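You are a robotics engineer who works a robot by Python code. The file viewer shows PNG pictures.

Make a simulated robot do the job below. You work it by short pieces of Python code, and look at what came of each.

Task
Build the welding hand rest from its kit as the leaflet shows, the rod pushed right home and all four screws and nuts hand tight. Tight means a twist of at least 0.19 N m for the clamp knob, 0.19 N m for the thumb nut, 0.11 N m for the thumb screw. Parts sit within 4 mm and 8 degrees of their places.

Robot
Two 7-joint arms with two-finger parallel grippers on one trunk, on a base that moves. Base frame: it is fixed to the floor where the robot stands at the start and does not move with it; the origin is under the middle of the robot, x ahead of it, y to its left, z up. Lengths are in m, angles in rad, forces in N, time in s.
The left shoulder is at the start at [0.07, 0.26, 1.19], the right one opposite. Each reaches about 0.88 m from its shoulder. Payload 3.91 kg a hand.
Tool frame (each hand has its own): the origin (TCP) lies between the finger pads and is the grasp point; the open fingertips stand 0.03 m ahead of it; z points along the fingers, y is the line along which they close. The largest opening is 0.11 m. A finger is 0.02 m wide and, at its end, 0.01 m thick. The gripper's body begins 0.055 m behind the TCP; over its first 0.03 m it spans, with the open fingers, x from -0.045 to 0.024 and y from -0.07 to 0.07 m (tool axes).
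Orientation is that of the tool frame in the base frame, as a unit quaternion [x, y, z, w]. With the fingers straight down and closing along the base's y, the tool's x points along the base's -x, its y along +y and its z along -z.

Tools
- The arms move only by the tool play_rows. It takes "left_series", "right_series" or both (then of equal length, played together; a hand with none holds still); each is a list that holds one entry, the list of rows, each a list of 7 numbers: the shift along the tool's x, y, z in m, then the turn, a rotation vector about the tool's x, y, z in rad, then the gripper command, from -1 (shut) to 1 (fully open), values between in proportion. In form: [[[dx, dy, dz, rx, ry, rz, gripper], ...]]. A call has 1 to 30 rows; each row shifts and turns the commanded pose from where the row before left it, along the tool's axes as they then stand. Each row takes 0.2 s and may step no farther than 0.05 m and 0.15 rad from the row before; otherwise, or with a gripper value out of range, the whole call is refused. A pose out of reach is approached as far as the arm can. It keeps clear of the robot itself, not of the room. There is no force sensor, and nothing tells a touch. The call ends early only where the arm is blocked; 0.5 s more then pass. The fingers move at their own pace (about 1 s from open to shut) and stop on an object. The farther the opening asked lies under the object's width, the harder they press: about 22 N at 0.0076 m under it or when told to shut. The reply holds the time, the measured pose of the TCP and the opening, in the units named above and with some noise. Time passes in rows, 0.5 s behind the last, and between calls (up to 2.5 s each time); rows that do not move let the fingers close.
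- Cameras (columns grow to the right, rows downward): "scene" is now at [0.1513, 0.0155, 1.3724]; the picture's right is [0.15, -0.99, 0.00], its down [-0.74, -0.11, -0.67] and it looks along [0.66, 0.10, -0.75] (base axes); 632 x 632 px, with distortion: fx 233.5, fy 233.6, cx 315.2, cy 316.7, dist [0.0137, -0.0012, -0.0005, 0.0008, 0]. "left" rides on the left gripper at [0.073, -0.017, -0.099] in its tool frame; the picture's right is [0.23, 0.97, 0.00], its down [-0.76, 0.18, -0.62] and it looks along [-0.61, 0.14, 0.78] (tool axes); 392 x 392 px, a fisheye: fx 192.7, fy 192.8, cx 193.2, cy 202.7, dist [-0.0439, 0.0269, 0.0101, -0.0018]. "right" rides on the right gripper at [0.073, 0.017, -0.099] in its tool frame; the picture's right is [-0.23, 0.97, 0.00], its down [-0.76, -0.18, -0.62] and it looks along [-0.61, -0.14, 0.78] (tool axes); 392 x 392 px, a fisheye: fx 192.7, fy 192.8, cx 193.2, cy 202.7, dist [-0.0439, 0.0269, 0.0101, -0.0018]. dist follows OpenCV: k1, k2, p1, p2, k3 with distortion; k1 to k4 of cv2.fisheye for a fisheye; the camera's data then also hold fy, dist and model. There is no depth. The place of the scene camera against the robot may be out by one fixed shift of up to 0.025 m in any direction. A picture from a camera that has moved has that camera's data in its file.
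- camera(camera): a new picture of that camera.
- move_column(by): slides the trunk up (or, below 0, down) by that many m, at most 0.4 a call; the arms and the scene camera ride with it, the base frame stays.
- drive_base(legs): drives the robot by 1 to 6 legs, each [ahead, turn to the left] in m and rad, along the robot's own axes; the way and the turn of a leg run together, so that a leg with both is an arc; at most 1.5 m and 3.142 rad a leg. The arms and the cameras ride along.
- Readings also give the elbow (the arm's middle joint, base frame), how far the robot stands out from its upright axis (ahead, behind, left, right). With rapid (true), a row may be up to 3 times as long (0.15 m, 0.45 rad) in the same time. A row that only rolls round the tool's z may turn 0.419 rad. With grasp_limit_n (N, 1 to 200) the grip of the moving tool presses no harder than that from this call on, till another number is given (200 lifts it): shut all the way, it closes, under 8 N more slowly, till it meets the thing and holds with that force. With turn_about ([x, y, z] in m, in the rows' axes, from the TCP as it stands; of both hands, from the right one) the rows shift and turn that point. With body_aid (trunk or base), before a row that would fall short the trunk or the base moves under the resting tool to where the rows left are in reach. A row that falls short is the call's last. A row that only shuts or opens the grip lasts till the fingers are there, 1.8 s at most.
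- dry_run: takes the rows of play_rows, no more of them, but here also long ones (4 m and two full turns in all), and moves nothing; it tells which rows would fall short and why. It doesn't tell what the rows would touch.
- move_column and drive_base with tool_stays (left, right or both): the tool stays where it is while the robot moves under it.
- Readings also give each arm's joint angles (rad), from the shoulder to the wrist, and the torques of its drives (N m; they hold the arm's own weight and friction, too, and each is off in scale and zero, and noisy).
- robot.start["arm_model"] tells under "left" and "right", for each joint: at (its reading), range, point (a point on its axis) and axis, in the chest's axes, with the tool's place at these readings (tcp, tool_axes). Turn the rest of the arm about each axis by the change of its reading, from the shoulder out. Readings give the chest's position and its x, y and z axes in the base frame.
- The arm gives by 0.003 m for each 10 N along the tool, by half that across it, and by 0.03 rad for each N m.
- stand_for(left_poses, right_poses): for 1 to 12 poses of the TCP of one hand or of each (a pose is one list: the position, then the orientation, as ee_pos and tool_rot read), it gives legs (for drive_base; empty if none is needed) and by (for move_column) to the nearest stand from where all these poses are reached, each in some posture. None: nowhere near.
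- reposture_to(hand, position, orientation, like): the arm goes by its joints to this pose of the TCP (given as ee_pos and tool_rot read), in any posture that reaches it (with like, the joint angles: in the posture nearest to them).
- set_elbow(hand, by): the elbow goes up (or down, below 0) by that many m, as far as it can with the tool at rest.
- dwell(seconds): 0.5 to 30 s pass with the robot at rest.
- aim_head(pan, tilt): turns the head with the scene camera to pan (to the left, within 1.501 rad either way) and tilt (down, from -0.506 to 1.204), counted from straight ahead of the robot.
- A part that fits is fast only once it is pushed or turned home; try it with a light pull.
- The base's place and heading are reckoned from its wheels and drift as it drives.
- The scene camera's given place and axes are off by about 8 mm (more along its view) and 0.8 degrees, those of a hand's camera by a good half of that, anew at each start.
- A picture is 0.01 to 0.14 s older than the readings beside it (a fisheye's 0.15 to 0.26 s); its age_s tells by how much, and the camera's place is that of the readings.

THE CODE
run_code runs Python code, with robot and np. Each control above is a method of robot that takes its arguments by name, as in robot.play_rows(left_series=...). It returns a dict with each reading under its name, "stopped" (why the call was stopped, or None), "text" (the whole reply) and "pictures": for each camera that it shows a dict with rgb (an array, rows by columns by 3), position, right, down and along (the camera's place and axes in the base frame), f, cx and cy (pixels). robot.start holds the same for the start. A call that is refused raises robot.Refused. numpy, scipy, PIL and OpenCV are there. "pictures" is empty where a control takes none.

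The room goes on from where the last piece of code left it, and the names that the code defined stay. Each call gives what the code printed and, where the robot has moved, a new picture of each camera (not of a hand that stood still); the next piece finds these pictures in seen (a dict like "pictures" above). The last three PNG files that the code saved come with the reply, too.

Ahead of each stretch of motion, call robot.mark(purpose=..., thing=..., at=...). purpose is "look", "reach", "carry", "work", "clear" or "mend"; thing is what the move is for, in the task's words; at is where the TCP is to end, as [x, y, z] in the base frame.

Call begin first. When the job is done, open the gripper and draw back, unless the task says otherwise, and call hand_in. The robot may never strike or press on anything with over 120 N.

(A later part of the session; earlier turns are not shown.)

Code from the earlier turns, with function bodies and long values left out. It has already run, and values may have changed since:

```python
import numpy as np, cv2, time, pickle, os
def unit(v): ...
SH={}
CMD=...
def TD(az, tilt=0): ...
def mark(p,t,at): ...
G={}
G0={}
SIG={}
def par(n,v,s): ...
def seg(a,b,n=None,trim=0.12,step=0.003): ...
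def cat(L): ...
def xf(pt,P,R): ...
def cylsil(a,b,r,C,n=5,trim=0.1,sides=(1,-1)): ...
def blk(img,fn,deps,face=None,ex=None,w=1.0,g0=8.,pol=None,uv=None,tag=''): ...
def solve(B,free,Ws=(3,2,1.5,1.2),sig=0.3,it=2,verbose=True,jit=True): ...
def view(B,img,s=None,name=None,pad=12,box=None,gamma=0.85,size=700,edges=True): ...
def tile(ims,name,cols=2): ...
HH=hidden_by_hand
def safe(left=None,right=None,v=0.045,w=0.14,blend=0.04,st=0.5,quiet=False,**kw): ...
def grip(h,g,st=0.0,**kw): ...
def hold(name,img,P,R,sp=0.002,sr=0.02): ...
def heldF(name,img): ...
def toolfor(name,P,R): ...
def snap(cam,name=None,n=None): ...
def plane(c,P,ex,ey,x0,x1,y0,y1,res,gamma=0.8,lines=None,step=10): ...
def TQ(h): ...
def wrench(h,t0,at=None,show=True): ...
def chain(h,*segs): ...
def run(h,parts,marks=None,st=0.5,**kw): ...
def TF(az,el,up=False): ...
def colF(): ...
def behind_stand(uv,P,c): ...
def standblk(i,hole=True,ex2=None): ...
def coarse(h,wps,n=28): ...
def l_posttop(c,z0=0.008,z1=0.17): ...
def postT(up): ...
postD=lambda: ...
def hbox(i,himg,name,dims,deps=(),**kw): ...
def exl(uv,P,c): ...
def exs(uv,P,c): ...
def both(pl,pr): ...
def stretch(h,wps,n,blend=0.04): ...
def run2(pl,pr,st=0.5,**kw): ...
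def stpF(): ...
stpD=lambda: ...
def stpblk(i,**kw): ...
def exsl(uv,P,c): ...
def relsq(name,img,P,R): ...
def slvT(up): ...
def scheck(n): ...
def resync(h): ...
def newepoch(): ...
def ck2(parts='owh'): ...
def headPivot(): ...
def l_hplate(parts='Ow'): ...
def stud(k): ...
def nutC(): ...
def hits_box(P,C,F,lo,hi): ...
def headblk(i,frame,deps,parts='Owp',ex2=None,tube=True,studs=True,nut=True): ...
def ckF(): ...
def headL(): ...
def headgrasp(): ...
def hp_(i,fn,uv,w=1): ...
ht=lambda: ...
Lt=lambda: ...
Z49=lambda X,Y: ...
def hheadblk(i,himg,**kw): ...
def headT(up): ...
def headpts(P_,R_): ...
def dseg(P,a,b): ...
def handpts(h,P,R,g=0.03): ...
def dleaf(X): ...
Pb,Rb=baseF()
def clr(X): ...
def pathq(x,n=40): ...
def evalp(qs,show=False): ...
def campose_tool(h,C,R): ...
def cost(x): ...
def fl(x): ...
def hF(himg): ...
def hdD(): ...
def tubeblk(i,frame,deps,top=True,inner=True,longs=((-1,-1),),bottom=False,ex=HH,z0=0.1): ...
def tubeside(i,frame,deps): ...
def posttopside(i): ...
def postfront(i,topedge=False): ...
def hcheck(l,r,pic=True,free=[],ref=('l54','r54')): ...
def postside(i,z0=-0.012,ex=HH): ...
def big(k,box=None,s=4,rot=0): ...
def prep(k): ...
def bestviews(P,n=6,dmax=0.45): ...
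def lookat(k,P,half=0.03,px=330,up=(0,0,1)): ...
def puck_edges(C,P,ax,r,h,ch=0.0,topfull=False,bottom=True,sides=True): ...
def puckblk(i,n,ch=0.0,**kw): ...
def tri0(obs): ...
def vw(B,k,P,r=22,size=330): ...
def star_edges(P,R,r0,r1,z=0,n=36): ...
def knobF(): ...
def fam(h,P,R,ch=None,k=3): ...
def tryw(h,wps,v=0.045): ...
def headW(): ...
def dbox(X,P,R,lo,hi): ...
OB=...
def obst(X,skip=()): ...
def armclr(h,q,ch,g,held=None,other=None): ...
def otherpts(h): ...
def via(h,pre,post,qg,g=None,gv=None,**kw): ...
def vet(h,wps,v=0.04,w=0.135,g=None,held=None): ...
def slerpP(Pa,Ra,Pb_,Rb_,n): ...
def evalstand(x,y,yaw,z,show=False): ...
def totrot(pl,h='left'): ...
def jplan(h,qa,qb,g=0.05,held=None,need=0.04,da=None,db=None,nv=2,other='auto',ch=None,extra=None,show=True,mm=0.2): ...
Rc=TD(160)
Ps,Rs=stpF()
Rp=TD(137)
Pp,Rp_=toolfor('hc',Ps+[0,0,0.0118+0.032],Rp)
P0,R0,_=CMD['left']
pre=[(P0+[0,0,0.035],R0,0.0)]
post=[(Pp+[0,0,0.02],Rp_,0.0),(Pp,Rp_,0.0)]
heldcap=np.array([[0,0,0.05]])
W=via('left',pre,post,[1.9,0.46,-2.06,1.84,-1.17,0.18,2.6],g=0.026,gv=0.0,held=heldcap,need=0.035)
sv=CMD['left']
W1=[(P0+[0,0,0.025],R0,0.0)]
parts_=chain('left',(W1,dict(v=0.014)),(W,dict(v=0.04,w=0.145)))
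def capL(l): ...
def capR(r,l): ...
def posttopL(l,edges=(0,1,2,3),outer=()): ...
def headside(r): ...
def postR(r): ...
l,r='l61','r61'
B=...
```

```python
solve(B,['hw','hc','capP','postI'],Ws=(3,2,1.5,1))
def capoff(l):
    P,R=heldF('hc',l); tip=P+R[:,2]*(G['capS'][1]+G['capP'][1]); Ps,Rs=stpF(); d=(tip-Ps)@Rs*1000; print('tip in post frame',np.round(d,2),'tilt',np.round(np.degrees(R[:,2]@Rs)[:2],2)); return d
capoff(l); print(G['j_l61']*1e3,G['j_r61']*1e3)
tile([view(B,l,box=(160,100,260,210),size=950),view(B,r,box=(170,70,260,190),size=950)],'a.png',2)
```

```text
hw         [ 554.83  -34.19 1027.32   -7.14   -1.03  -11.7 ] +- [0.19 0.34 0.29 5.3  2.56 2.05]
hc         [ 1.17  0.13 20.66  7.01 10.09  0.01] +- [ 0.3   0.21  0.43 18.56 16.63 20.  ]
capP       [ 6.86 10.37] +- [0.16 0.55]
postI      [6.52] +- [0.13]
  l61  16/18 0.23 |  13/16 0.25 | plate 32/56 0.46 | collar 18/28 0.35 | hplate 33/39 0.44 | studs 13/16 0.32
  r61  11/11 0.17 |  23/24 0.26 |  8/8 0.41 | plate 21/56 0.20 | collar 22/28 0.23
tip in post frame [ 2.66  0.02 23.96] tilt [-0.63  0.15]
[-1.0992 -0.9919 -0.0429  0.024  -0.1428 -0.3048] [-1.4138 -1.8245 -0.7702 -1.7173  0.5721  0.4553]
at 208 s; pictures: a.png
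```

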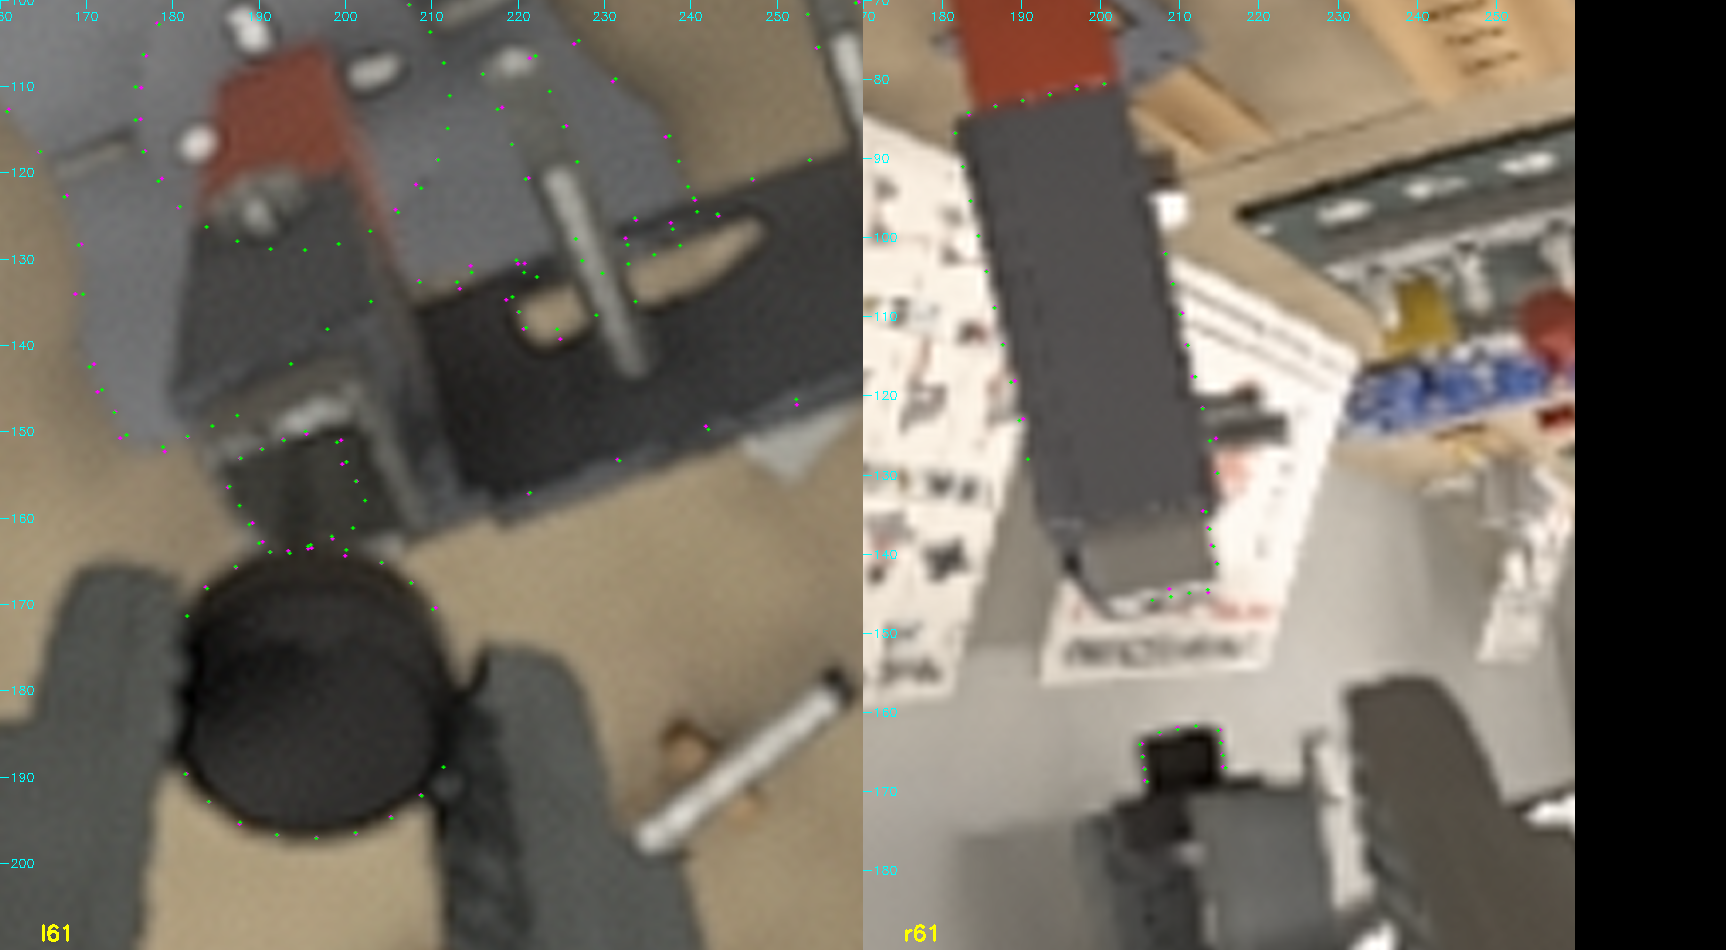

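```python
G0['stp']=G['stp'].copy(); SIG['stp']=np.array([0.001,0.001,0.0007,0.005])
solve(B,['hw','hc','capP','postI','stp'],Ws=(1.5,1)); capoff(l)
Ps,Rs=stpF()
tile([plane(prep(l),Ps,-Rs[:,1],Rs[:,0],-25,25,-25,25,0.055,step=5,gamma=0.6),plane(prep(r),Ps,Rs[:,0],Rs[:,2],-30,30,-20,45,0.07,step=5)],'a.png',2); print((SH[l]['_C']-Ps)@Rs)
```

```text
hw         [ 555.06  -33.95 1027.16   -5.87   -0.55  -11.5 ] +- [0.23 0.39 0.35 5.46 2.62 2.06]
hc         [ 1.04  0.19 20.83  7.32 10.3   0.01] +- [ 0.31  0.21  0.44 18.53 16.72 20.  ]
capP       [ 6.86 10.57] +- [0.16 0.58]
postI      [6.58] +- [0.14]
stp        [  0.59  -0.01 288.95   7.02] +- [0.27 0.35 0.37 4.93]
  l61  16/18 0.23 |  13/16 0.25 | plate 32/56 0.46 | collar 18/28 0.34 | hplate 31/39 0.39 | studs 13/16 0.32
  r61  11/11 0.18 |  23/24 0.26 |  8/8 0.38 | plate 21/56 0.19 | collar 22/28 0.23
tip in post frame [ 2.5  -0.16 24.01] tilt [-0.58  0.17]
[-0.0711  0.0307  0.1703]
at 208 s; pictures: a.png
```

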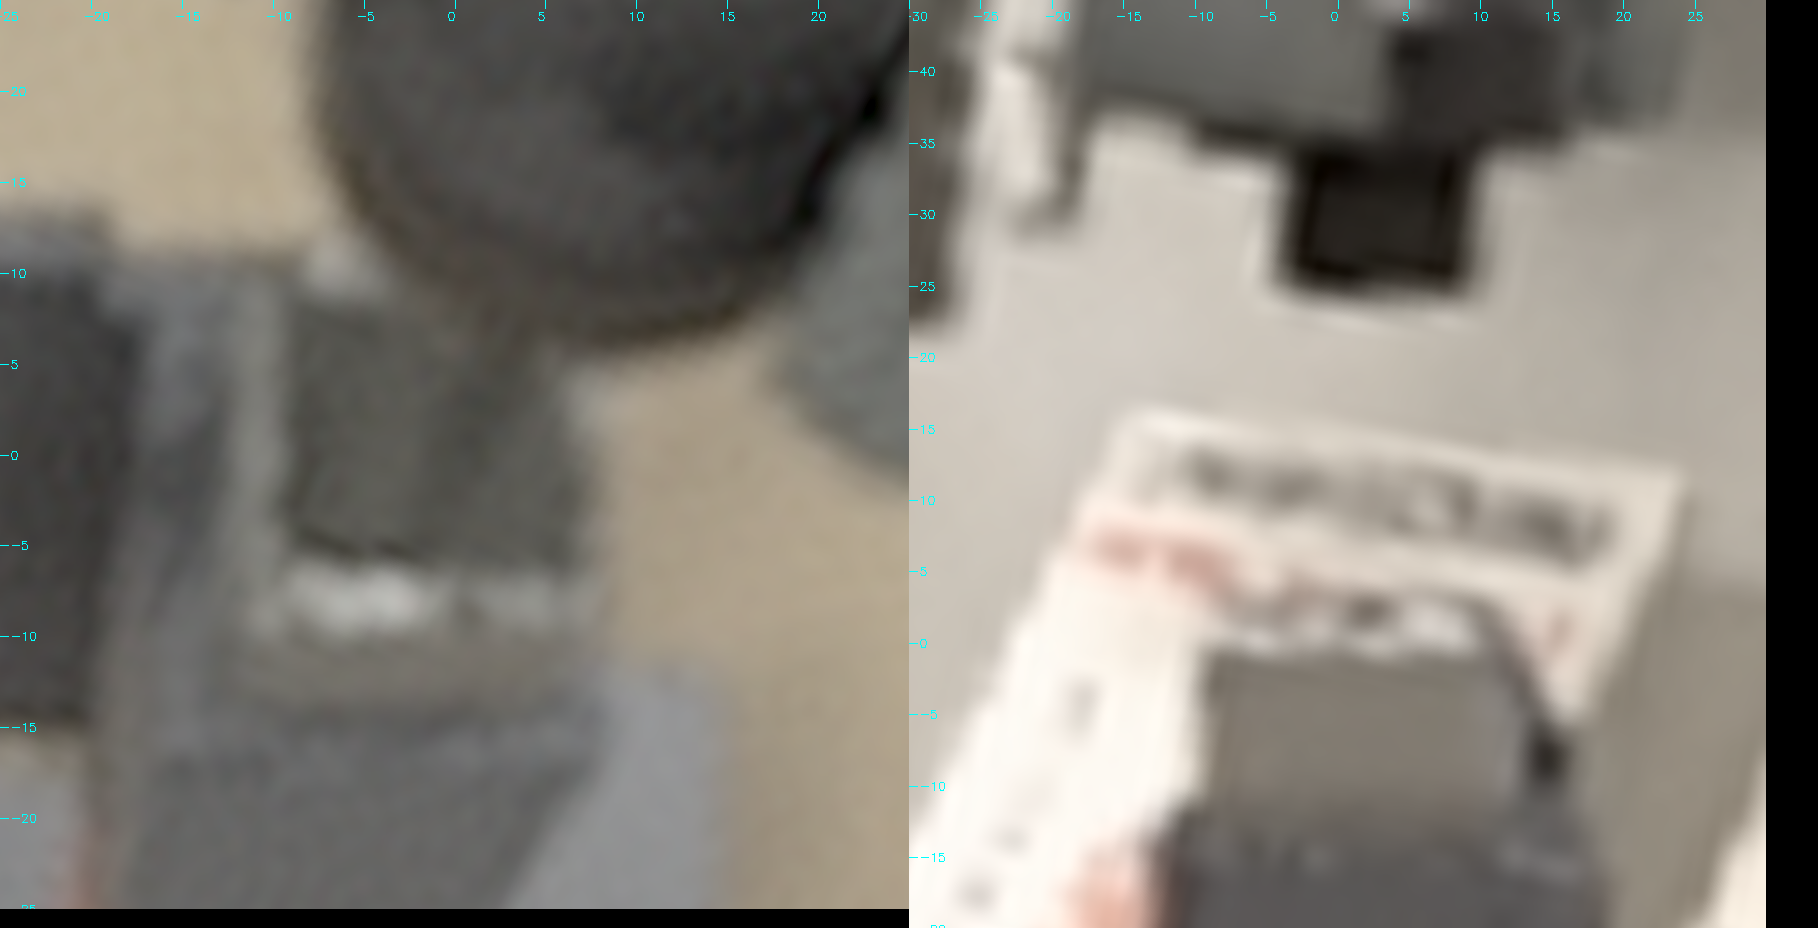

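```python
G['stp'][:2]+=[0.001,0.0015]; G0['stp']=G['stp'].copy(); G['postI']=np.array([0.0076]); G0['postI']=G['postI'].copy(); SIG['postI']=np.array([0.0002])
G['hw'][:2]+=[0.0003,0.001]; G0['hw']=G['hw'].copy()
B[2]=posttopL(l,edges=(1,2,3),outer=(0,1))
solve(B,['hw','hc','capP','postI','stp'],Ws=(1.2,1)); d=capoff(l)
tile([view(B,l,box=(160,100,260,210),size=950),view(B,r,box=(170,70,260,190),size=950)],'a.png',2)
```

```text
hw         [ 555.27  -34.12 1027.12  -11.87   -1.11   -9.27] +- [0.23 0.39 0.35 5.42 2.59 2.08]
hc         [ 0.77  0.25 21.34  2.89  3.5   0.  ] +- [ 0.31  0.21  0.44 18.65 16.91 20.  ]
capP       [6.87 9.62] +- [0.16 0.59]
postI      [7.59] +- [0.11]
stp        [  1.21   1.92 289.23   5.59] +- [0.27 0.33 0.36 4.89]
  l61  16/18 0.24 |  15/20 0.39 | plate 33/56 0.49 | collar 18/28 0.35 | hplate 33/39 0.41 | studs 15/16 0.33
  r61  11/11 0.18 |  23/24 0.25 |  7/8 0.19 | plate 21/56 0.19 | collar 22/28 0.23
tip in post frame [ 2.07 -2.34 23.8 ] tilt [0.04 0.55]
at 208 s; pictures: a.png
```

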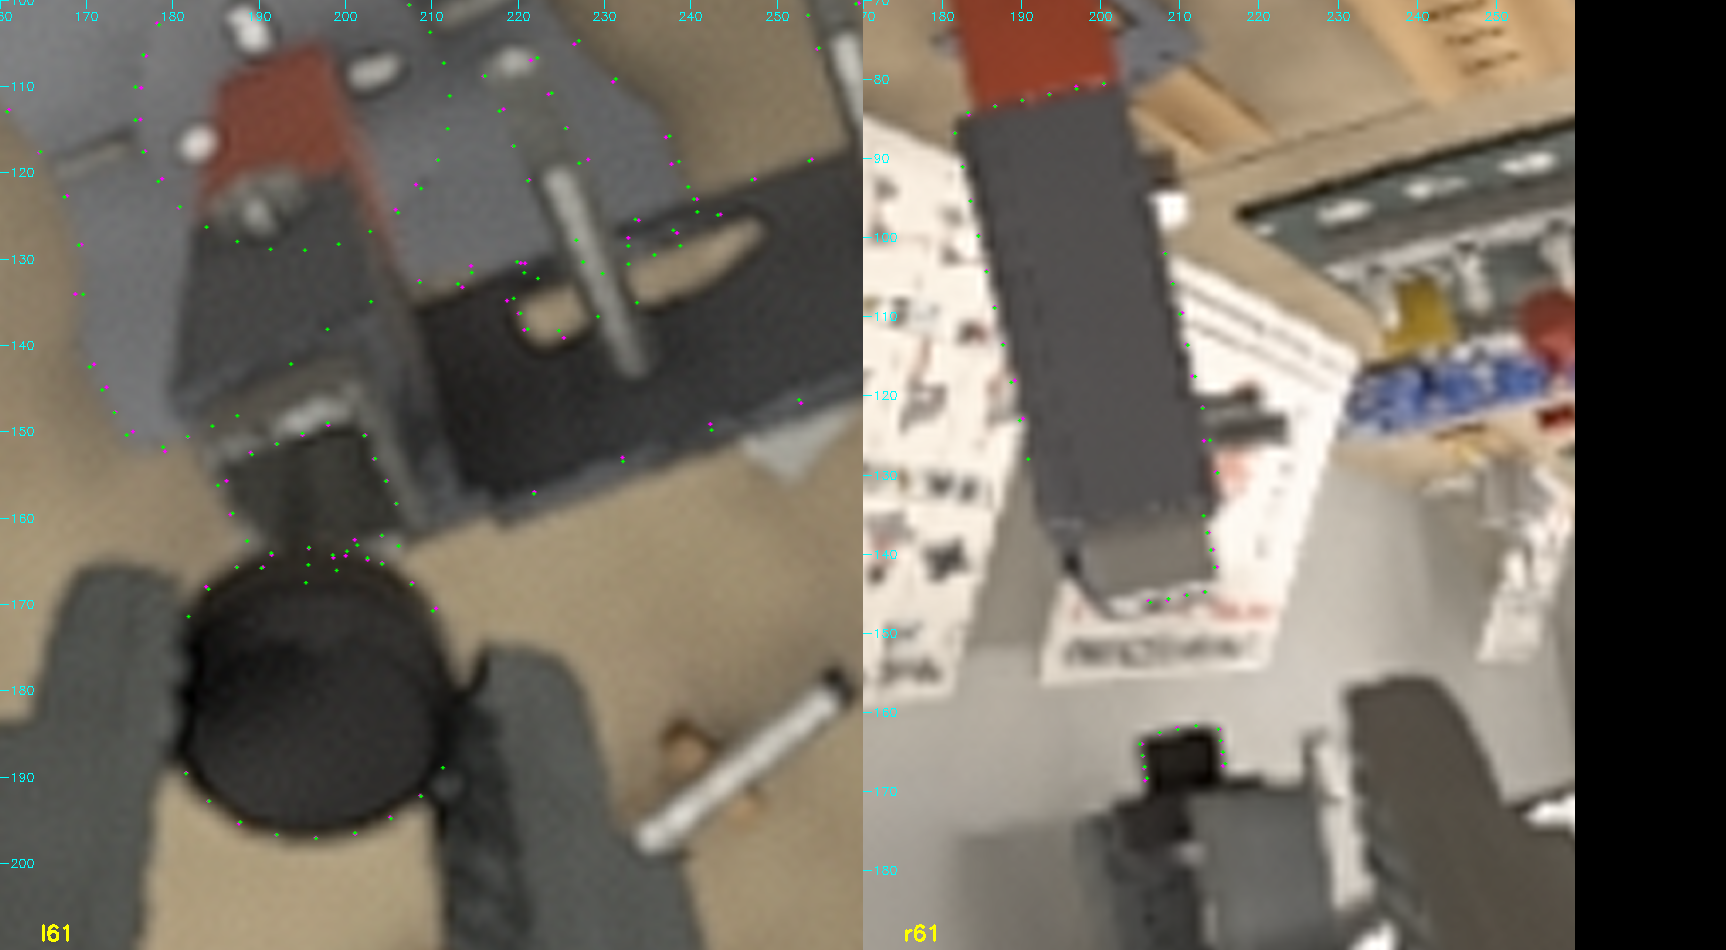

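```python
Ps,Rs=stpF()
def nudge(h,d,v=0.012,R=None,g=None):
    P=CMD[h][0]+np.array(d); safe(**{h:[(P,R,g)]},v=v)
dv=Rs@(np.array([0,0,3.0])-d)/1000
mark('carry','black cap',CMD['left'][0]+dv)
nudge('left',dv)
def capcheck(l,r,ref,free=[]):
    snap('left',l);snap('right',r)
    B=[capL(l),capR(r,l),headside(r),postR(r)]+fl(standblk(r,hole=False))+fl(standblk(l,hole=False))+fl(headblk(l,headW,['hw'],parts='Ow',tube=False,nut=False))
    G['j_'+l]=G['j_'+ref[0]].copy();G['j_'+r]=G['j_'+ref[1]].copy()
    solve(B,free,Ws=(3,2,1.5,1)); d=capoff(l)
    tile([view(B,l,box=(160,100,290,210),size=950),view(B,r,box=(170,70,260,190),size=950)],'a.png',2); return d
d=capcheck('l62','r62',('l61','r61'))
```

```text
left P [ 0.5535 -0.0335  1.165 ] err mm [0.9 0.4 2. ] (read [1.9 0.5 1.2] ) rot err deg [ 0.23 -0.06  0.08] gap 0.0264 
   q [ 1.88  0.46 -2.05  1.84 -1.18  0.18  2.62] tq [25.49  0.23 10.67 -1.5  -0.06  0.11 -0.02]
  l62  16/18 0.45 | plate 36/56 0.43 | collar 19/28 0.36 | hplate 32/39 0.46 | studs 15/16 0.42
  r62  11/11 0.33 |  24/24 0.32 |  7/8 0.44 | plate 22/56 0.20 | collar 22/28 0.24
tip in post frame [-0.58  0.71  1.06] tilt [-0.01  0.63]
at 209 s; pictures: scene, left, a.png
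```

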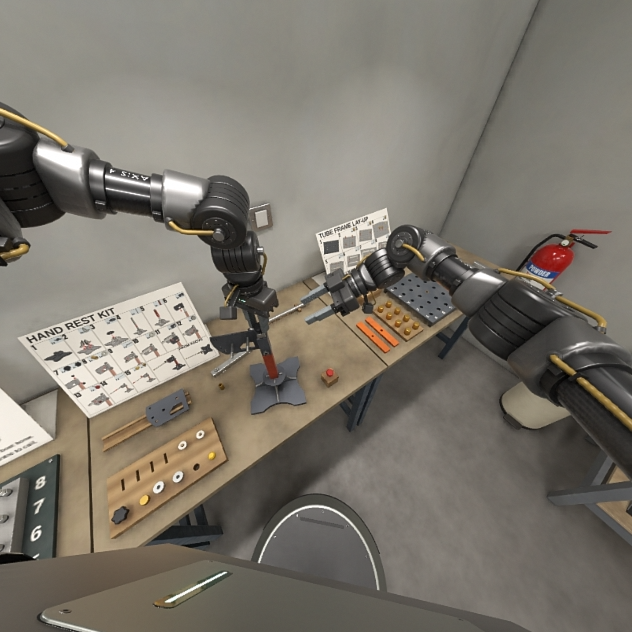

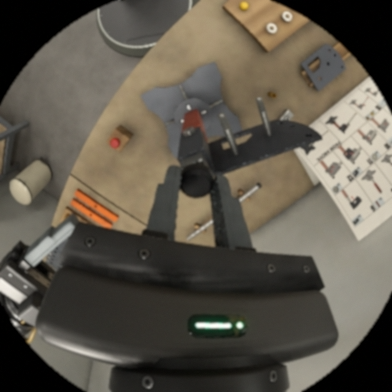

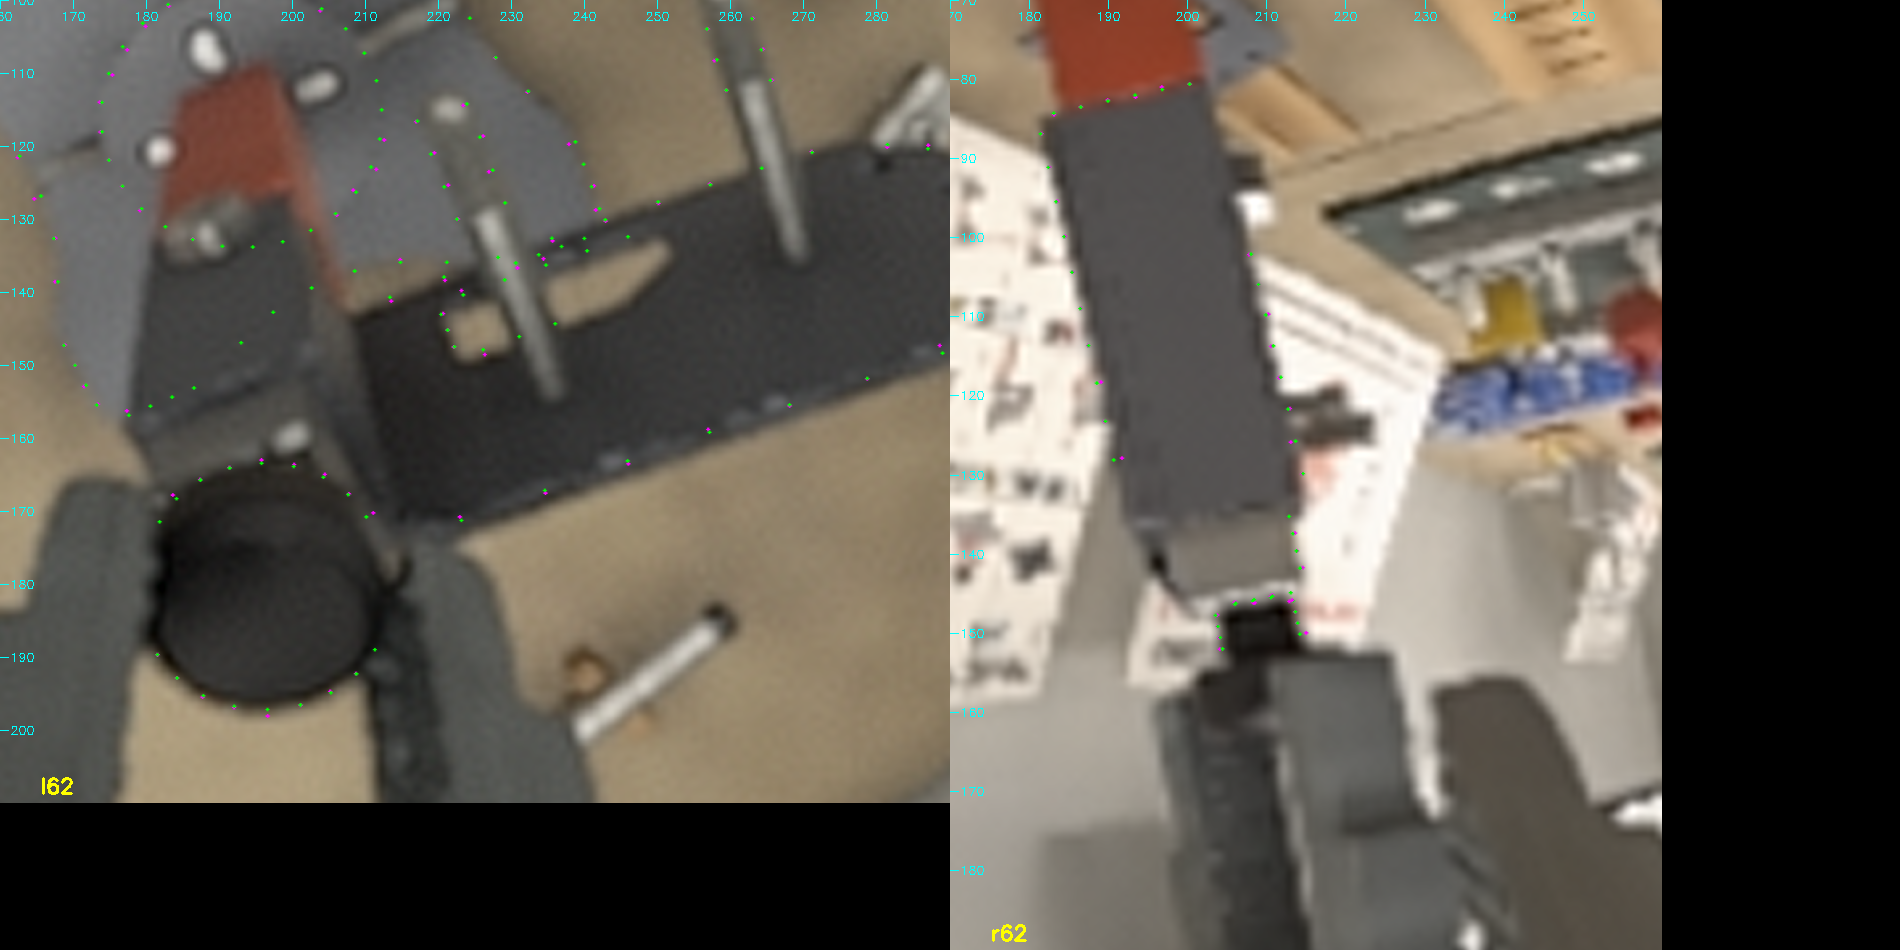

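```python
t0=TQ('left')
mark('work','black cap',CMD['left'][0]-[0,0,0.012])
P=CMD['left'][0]+Rs@np.array([0.0005,-0.0006,0])
safe(left=[(P-[0,0,0.001],None,None,0.0005),(P-[0,0,0.007],None,None)],v=0.003); wrench('left',t0,Ps)
d=capcheck('l63','r63',('l62','r62'))
```

```text
left P [ 0.5533 -0.0341  1.1605] err mm [0.2 0.4 4.5] (read [-0.  -0.8  4.8] ) rot err deg [ 0.18 -0.05  0.1 ] gap 0.0264 
   q [ 1.87  0.46 -2.05  1.83 -1.18  0.17  2.61] tq [21.67  0.28  8.06 -1.04  0.01  0.11 -0.04]
   push N [  0.1  -0.1 -10. ] Nm [-0.01  0.02 -0.02] dtq [-3.82  0.05 -2.61  0.46  0.07  0.   -0.02]
  l63  16/18 0.33 | plate 37/56 0.40 | collar 19/28 0.44 | hplate 28/39 0.57 | studs 15/16 0.35
  r63  8/11 0.60 |  24/24 0.32 |  7/8 0.36 | plate 21/56 0.22 | collar 22/28 0.22
tip in post frame [-0.89  0.09 -2.87] tilt [0.12 0.57]
at 211 s; pictures: scene, left, a.png
```

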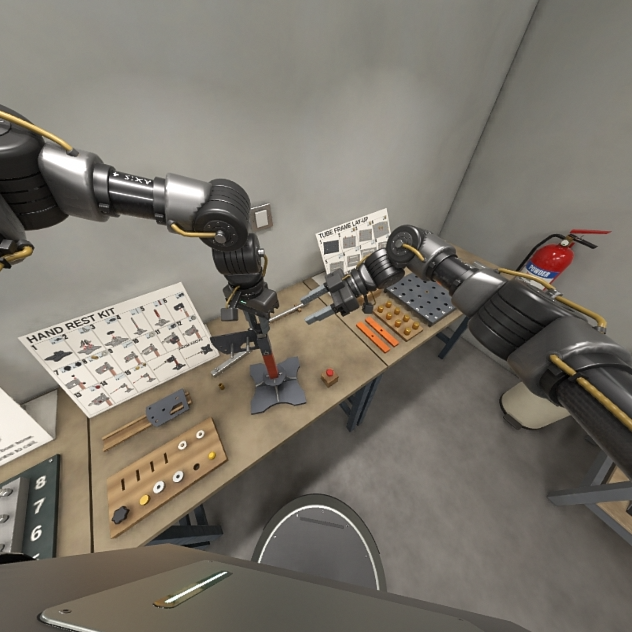

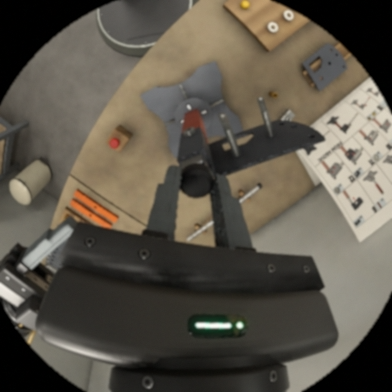

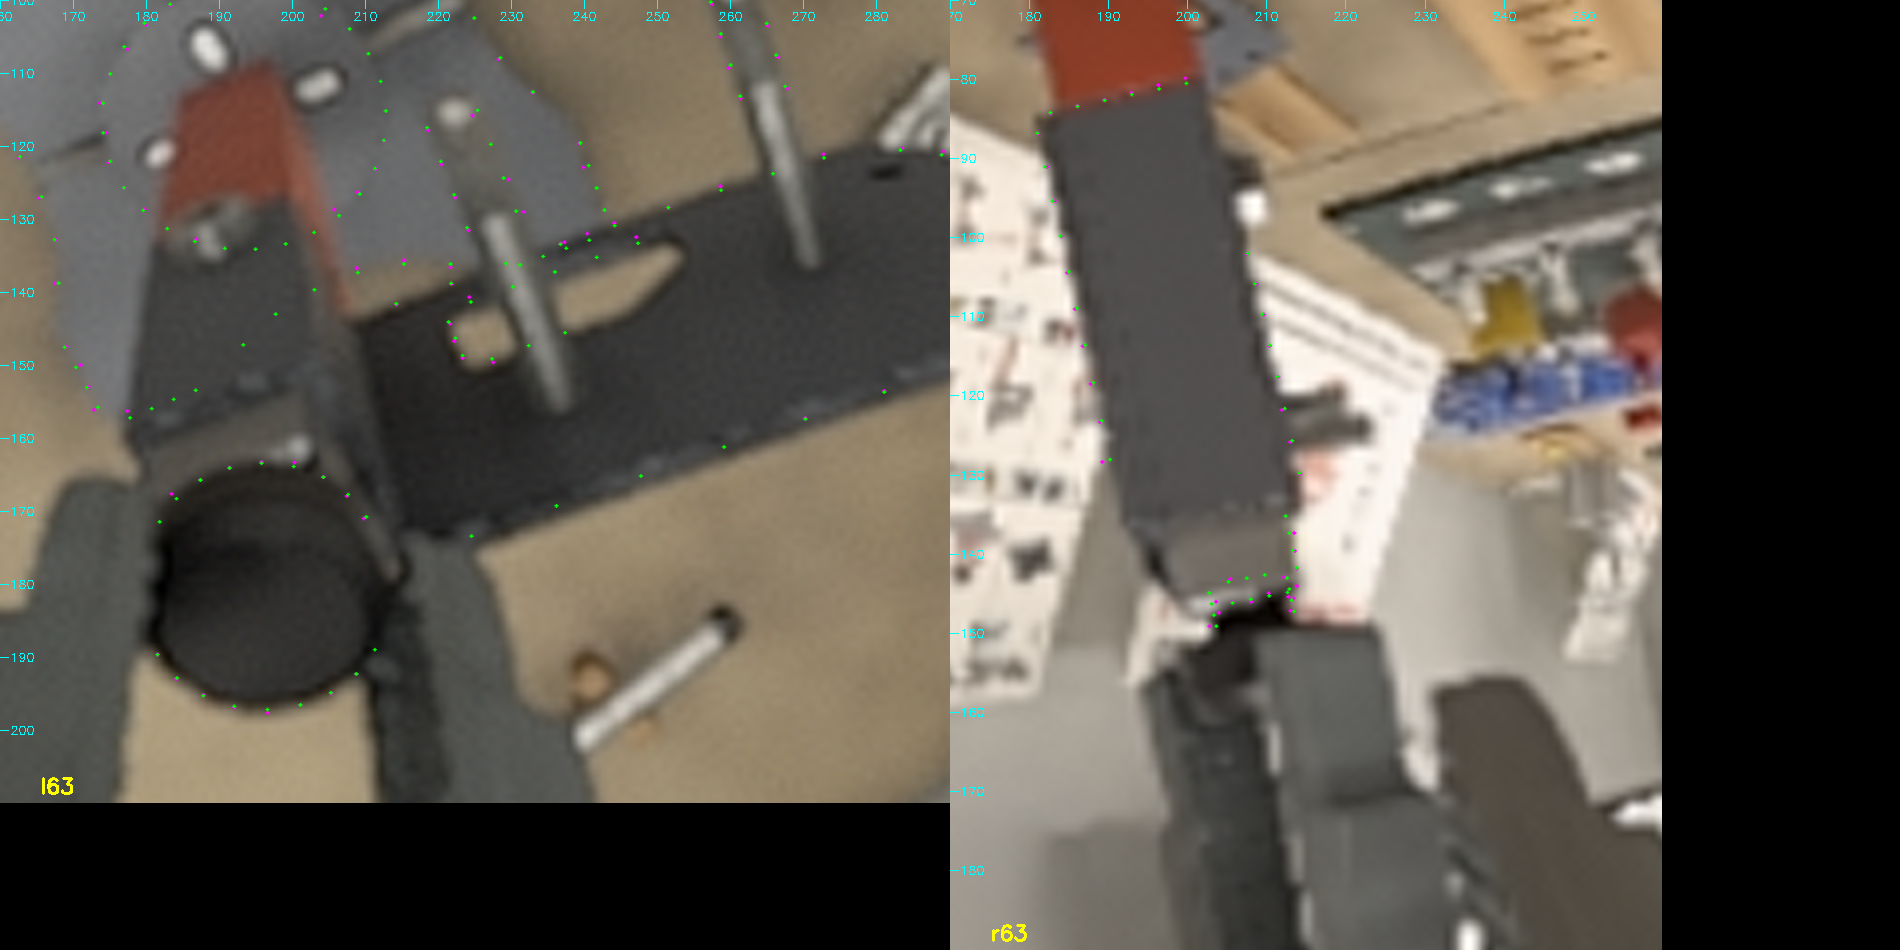

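```python
tile([plane(prep(k),Ps,Rs[:,0],Rs[:,2],-22,22,-15,40,0.07,step=5,gamma=0.6) for k in('r61','r62','r63')],'a.png',3)
```

```text
at 211 s; pictures: a.png
```

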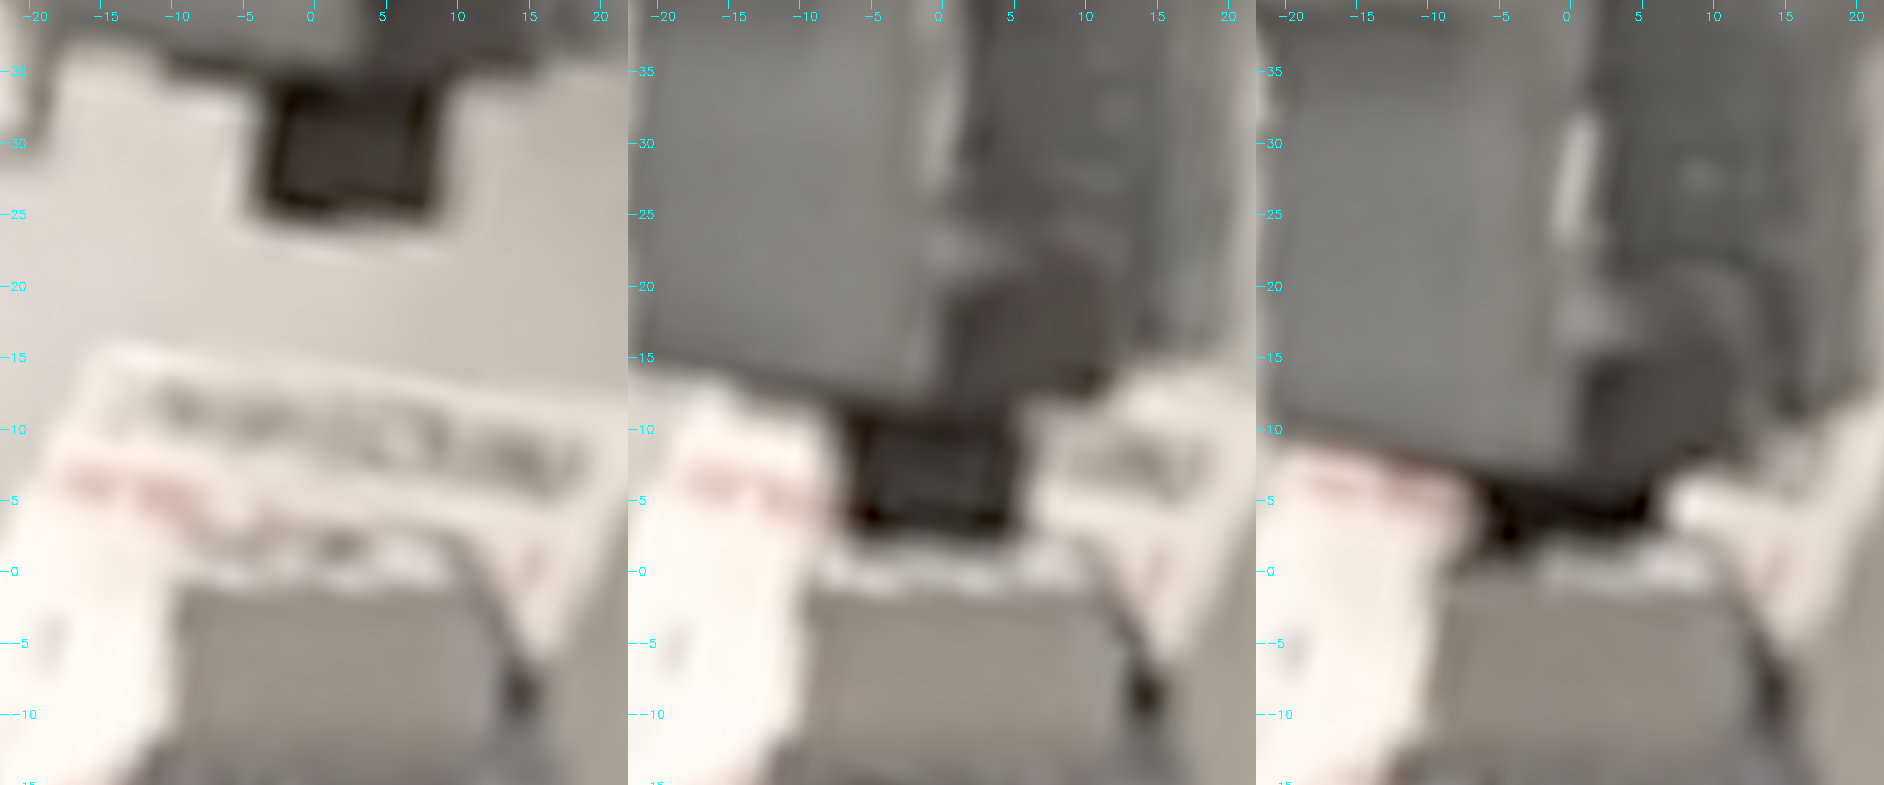

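```python
safe(left=[(CMD['left'][0]-[0,0,0.008],None,None)],v=0.003); wrench('left',t0,Ps)
snap('left','l64');snap('right','r64')
G['j_r64']=G['j_r63'].copy() if 'j_r64' in G else None
if G['j_r64'] is None: del G['j_r64']
Bq=[headside('r64')]+fl(standblk('r64',hole=False)); G['j_r64']=G['j_r63'].copy(); solve(Bq,[],Ws=(2,1.2))
tile([plane(prep(k),Ps,Rs[:,0],Rs[:,2],-22,22,-15,30,0.07,step=5,gamma=0.6) for k in('r63','r64')]+[big('l64',(160,140,240,220),8)],'a.png',3)
```

```text
left P [ 0.5524 -0.0362  1.156 ] err mm [-0.7 -1.7  8. ] (read [ 1.5 -2.3  7.1] ) rot err deg [ 0.1  -0.19  0.09] gap 0.0264 
   q [ 1.86  0.46 -2.05  1.83 -1.17  0.16  2.61] tq [19.4   0.74  6.69 -0.6  -0.01 -0.01 -0.02]
   push N [  0.6  -0.  -15.7] Nm [-0.02 -0.01  0.  ] dtq [-6.09  0.51 -3.98  0.9   0.05 -0.12  0.  ]
  r64  24/24 0.35 | plate 21/56 0.20 | collar 23/28 0.26
at 212 s; pictures: scene, left, a.png
```

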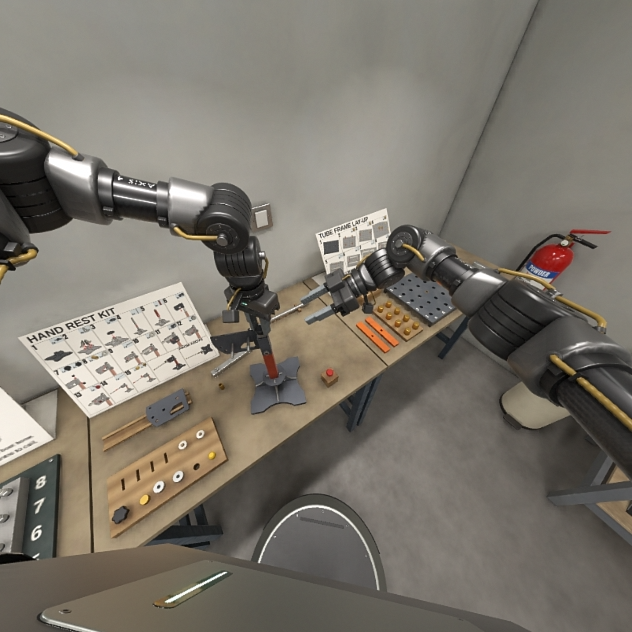

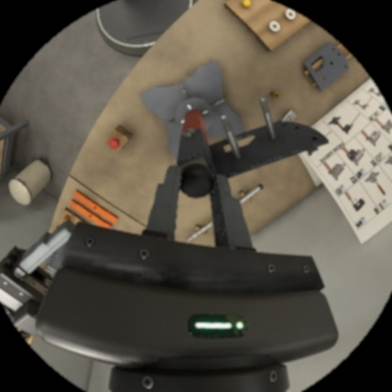

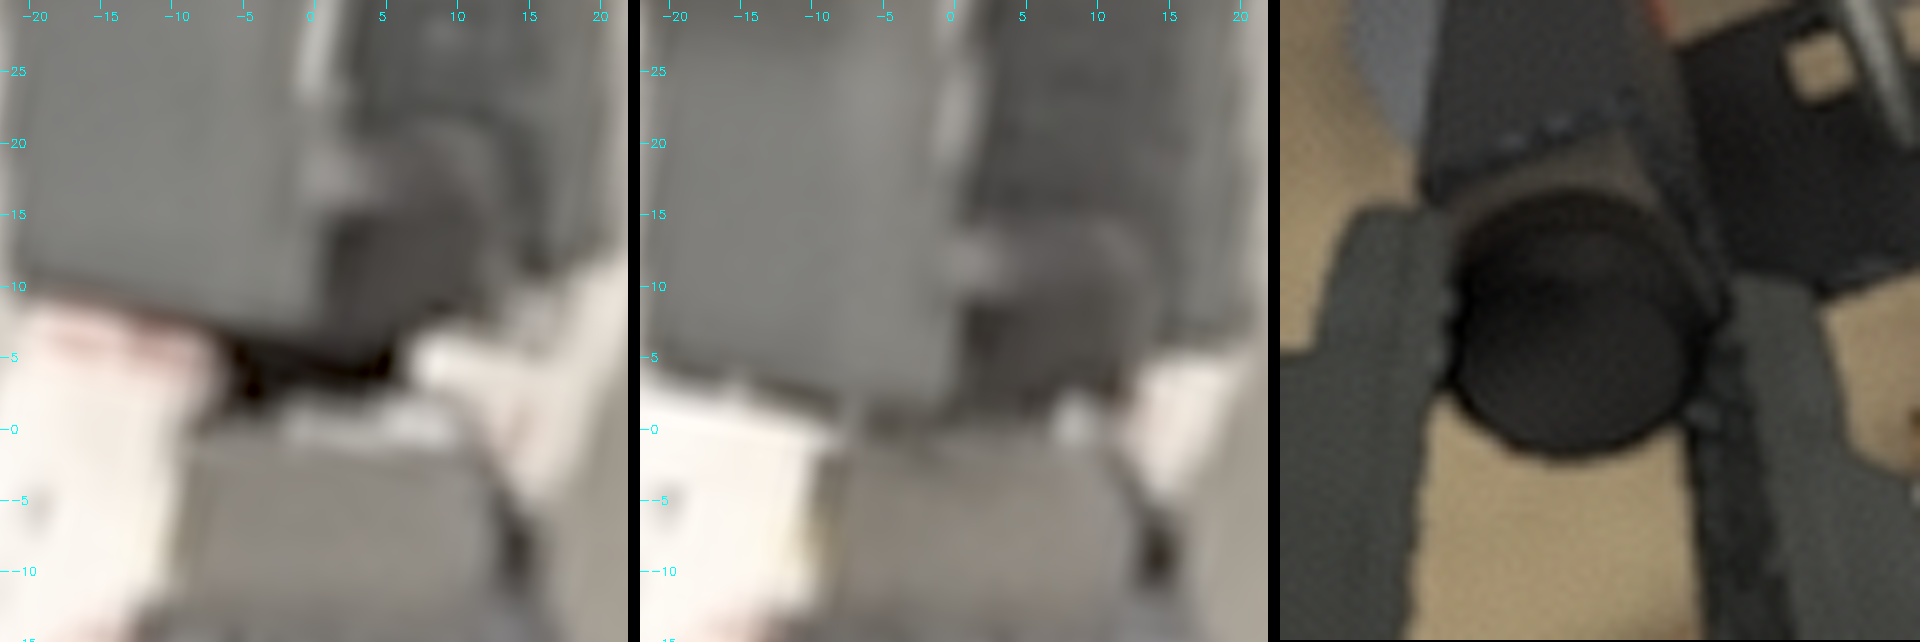

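```python
safe(left=[(CMD['left'][0]-[0,0,0.003],None,None)],v=0.003); wrench('left',t0,Ps)
snap('left','l65');snap('right','r65')
Bq=[headside('r65')]+fl(standblk('r65',hole=False)); G['j_r65']=G['j_r64'].copy(); solve(Bq,[],Ws=(2,1.2))
tile([plane(prep(k),Ps,Rs[:,0],Rs[:,2],-22,22,-15,30,0.07,step=5,gamma=0.6) for k in('r64','r65')]+[big('l65',(160,140,240,220),8)],'a.png',3)
```

```text
left P [ 0.5522 -0.0364  1.1548] err mm [-0.9 -1.9  9.8] (read [-0.9 -1.5  9.9] ) rot err deg [-0.01 -0.3   0.07] gap 0.0264 
   q [ 1.86  0.46 -2.05  1.83 -1.17  0.16  2.61] tq [15.58  0.18  4.95  0.03  0.16  0.14 -0.04]
   push N [ -0.   -0.4 -23.7] Nm [-0.02 -0.01 -0.02] dtq [-9.91 -0.05 -5.72  1.53  0.22  0.03 -0.02]
  r65  24/24 0.35 | plate 21/56 0.23 | collar 22/28 0.29
at 213 s; pictures: scene, a.png
```

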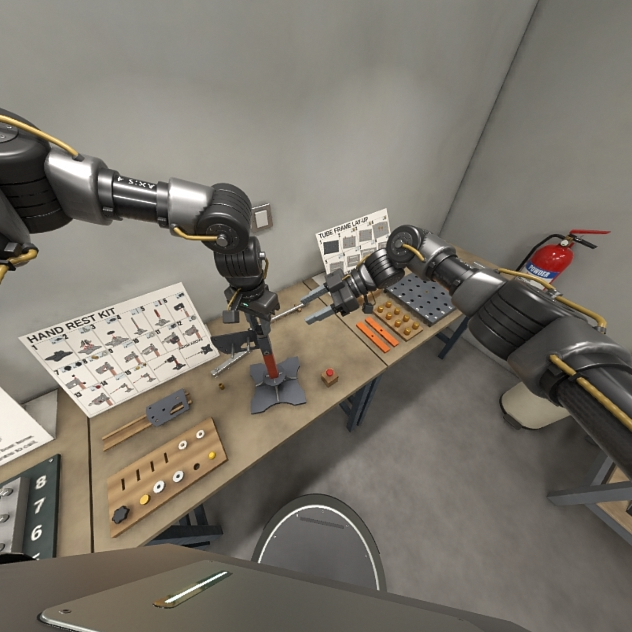

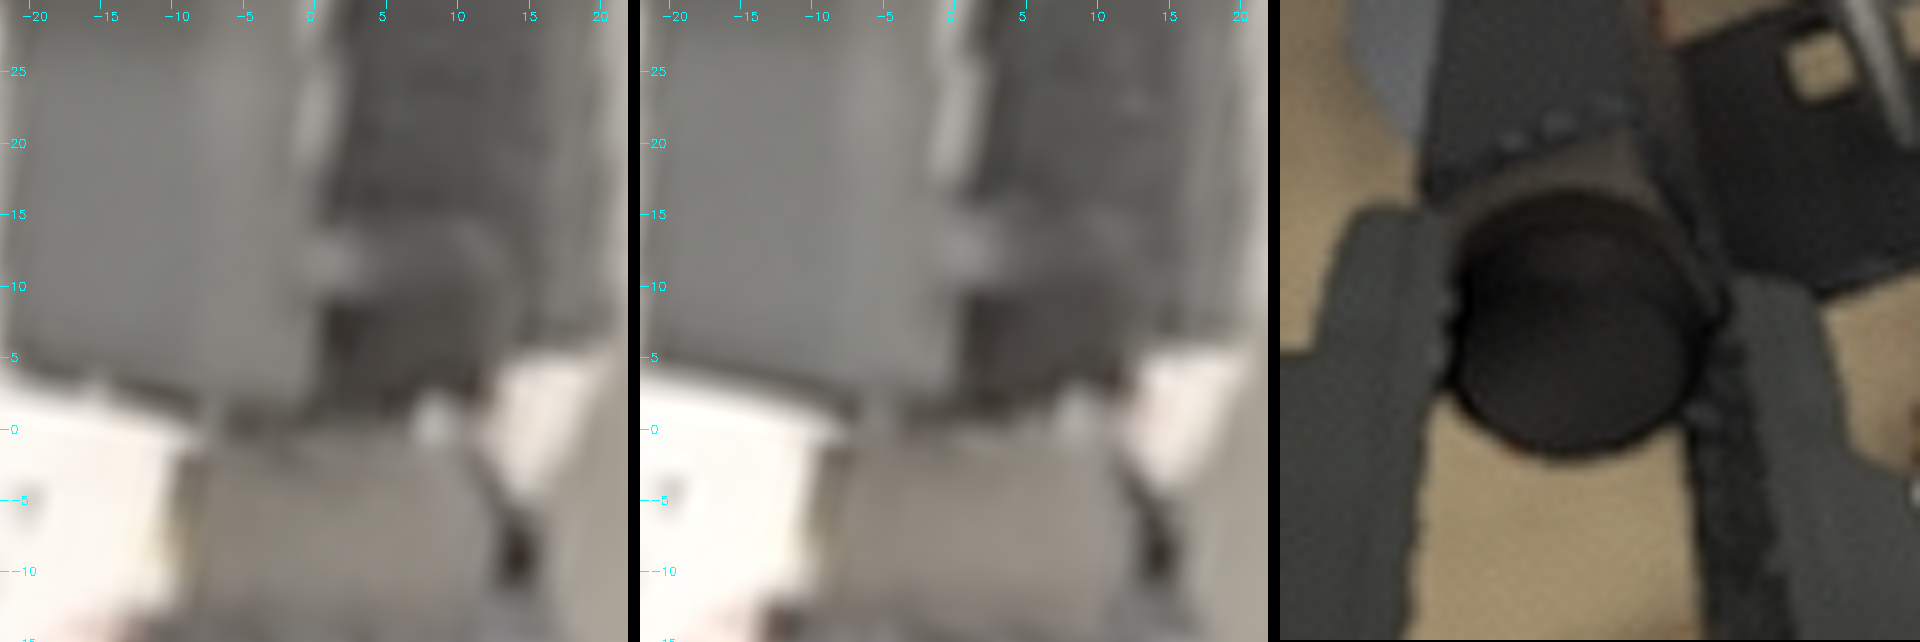

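```python
OB['col']=lambda X:dbox(X,Pb,Rb,[-0.014,-0.014,0],[0.017,0.014,0.303])
kP,kR=knobF(); azk=np.degrees(G['knob'][3])+180; print(azk)
Rk=TD(azk)
P0,R0,_=CMD['left']
pre=[(P0+[0,0,0.035],R0,0.04)]
post=[(kP+[0,0,0.085],Rk,0.045),(kP+[0,0,0.05],Rk,0.045)]
W=via('left',pre,post,[0.1,1.4,-1.3,2.1,-0.5,-0.6,2.7],g=0.045,need=0.035)
pl=vet('left',W,w=0.145)
```

```text
224.65073945011952
   [ 1.9   0.47 -2.03  1.84 -1.2   0.21  2.61] m 0.27 clr 0.020 [ 0.553 -0.035  1.18 ] [-0.  0. -1.]
   [ 1.87  0.7  -1.9   2.   -1.25  0.26  2.73] m 0.22 clr 0.046 [0.526 0.017 1.197] [-0.12 -0.09 -0.99]
   [ 1.8   0.93 -1.77  2.14 -1.27  0.28  2.82] m 0.18 clr 0.044 [0.501 0.069 1.195] [-0.2  -0.19 -0.96]
   [ 1.62  1.17 -1.67  2.25 -1.22  0.23  2.87] m 0.13 clr 0.062 [0.474 0.122 1.163] [-0.24 -0.29 -0.93]
   [ 1.33  1.39 -1.59  2.3  -1.11  0.11  2.87] m 0.14 clr 0.075 [0.441 0.182 1.108] [-0.22 -0.35 -0.91]
   [ 0.99  1.56 -1.53  2.32 -0.94 -0.06  2.85] m 0.15 clr 0.120 [0.406 0.249 1.057] [-0.16 -0.32 -0.93]
   [ 0.65  1.64 -1.46  2.3  -0.74 -0.24  2.87] m 0.13 clr 0.121 [0.379 0.306 1.017] [-0.09 -0.23 -0.97]
   [ 0.33  1.63 -1.39  2.25 -0.53 -0.41  2.92] m 0.08 clr 0.086 [0.355 0.348 0.979] [-0.04 -0.12 -0.99]
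   [ 0.01  1.59 -1.32  2.2  -0.31 -0.58  2.98] m 0.02 clr 0.052 [0.322 0.389 0.942] [ 0. -0. -1.]
18 rows dry ok | end [ 0.92  1.48 -2.32  2.1  -0.2  -0.57  2.97] min margin 0.03 clr [0.   0.02 0.04 0.05 0.04 0.05 0.07 0.08 0.08 0.09 0.12 0.14 0.12 0.1  0.08 0.06 0.03 0.02]
at 213 s; pictures: scene
```

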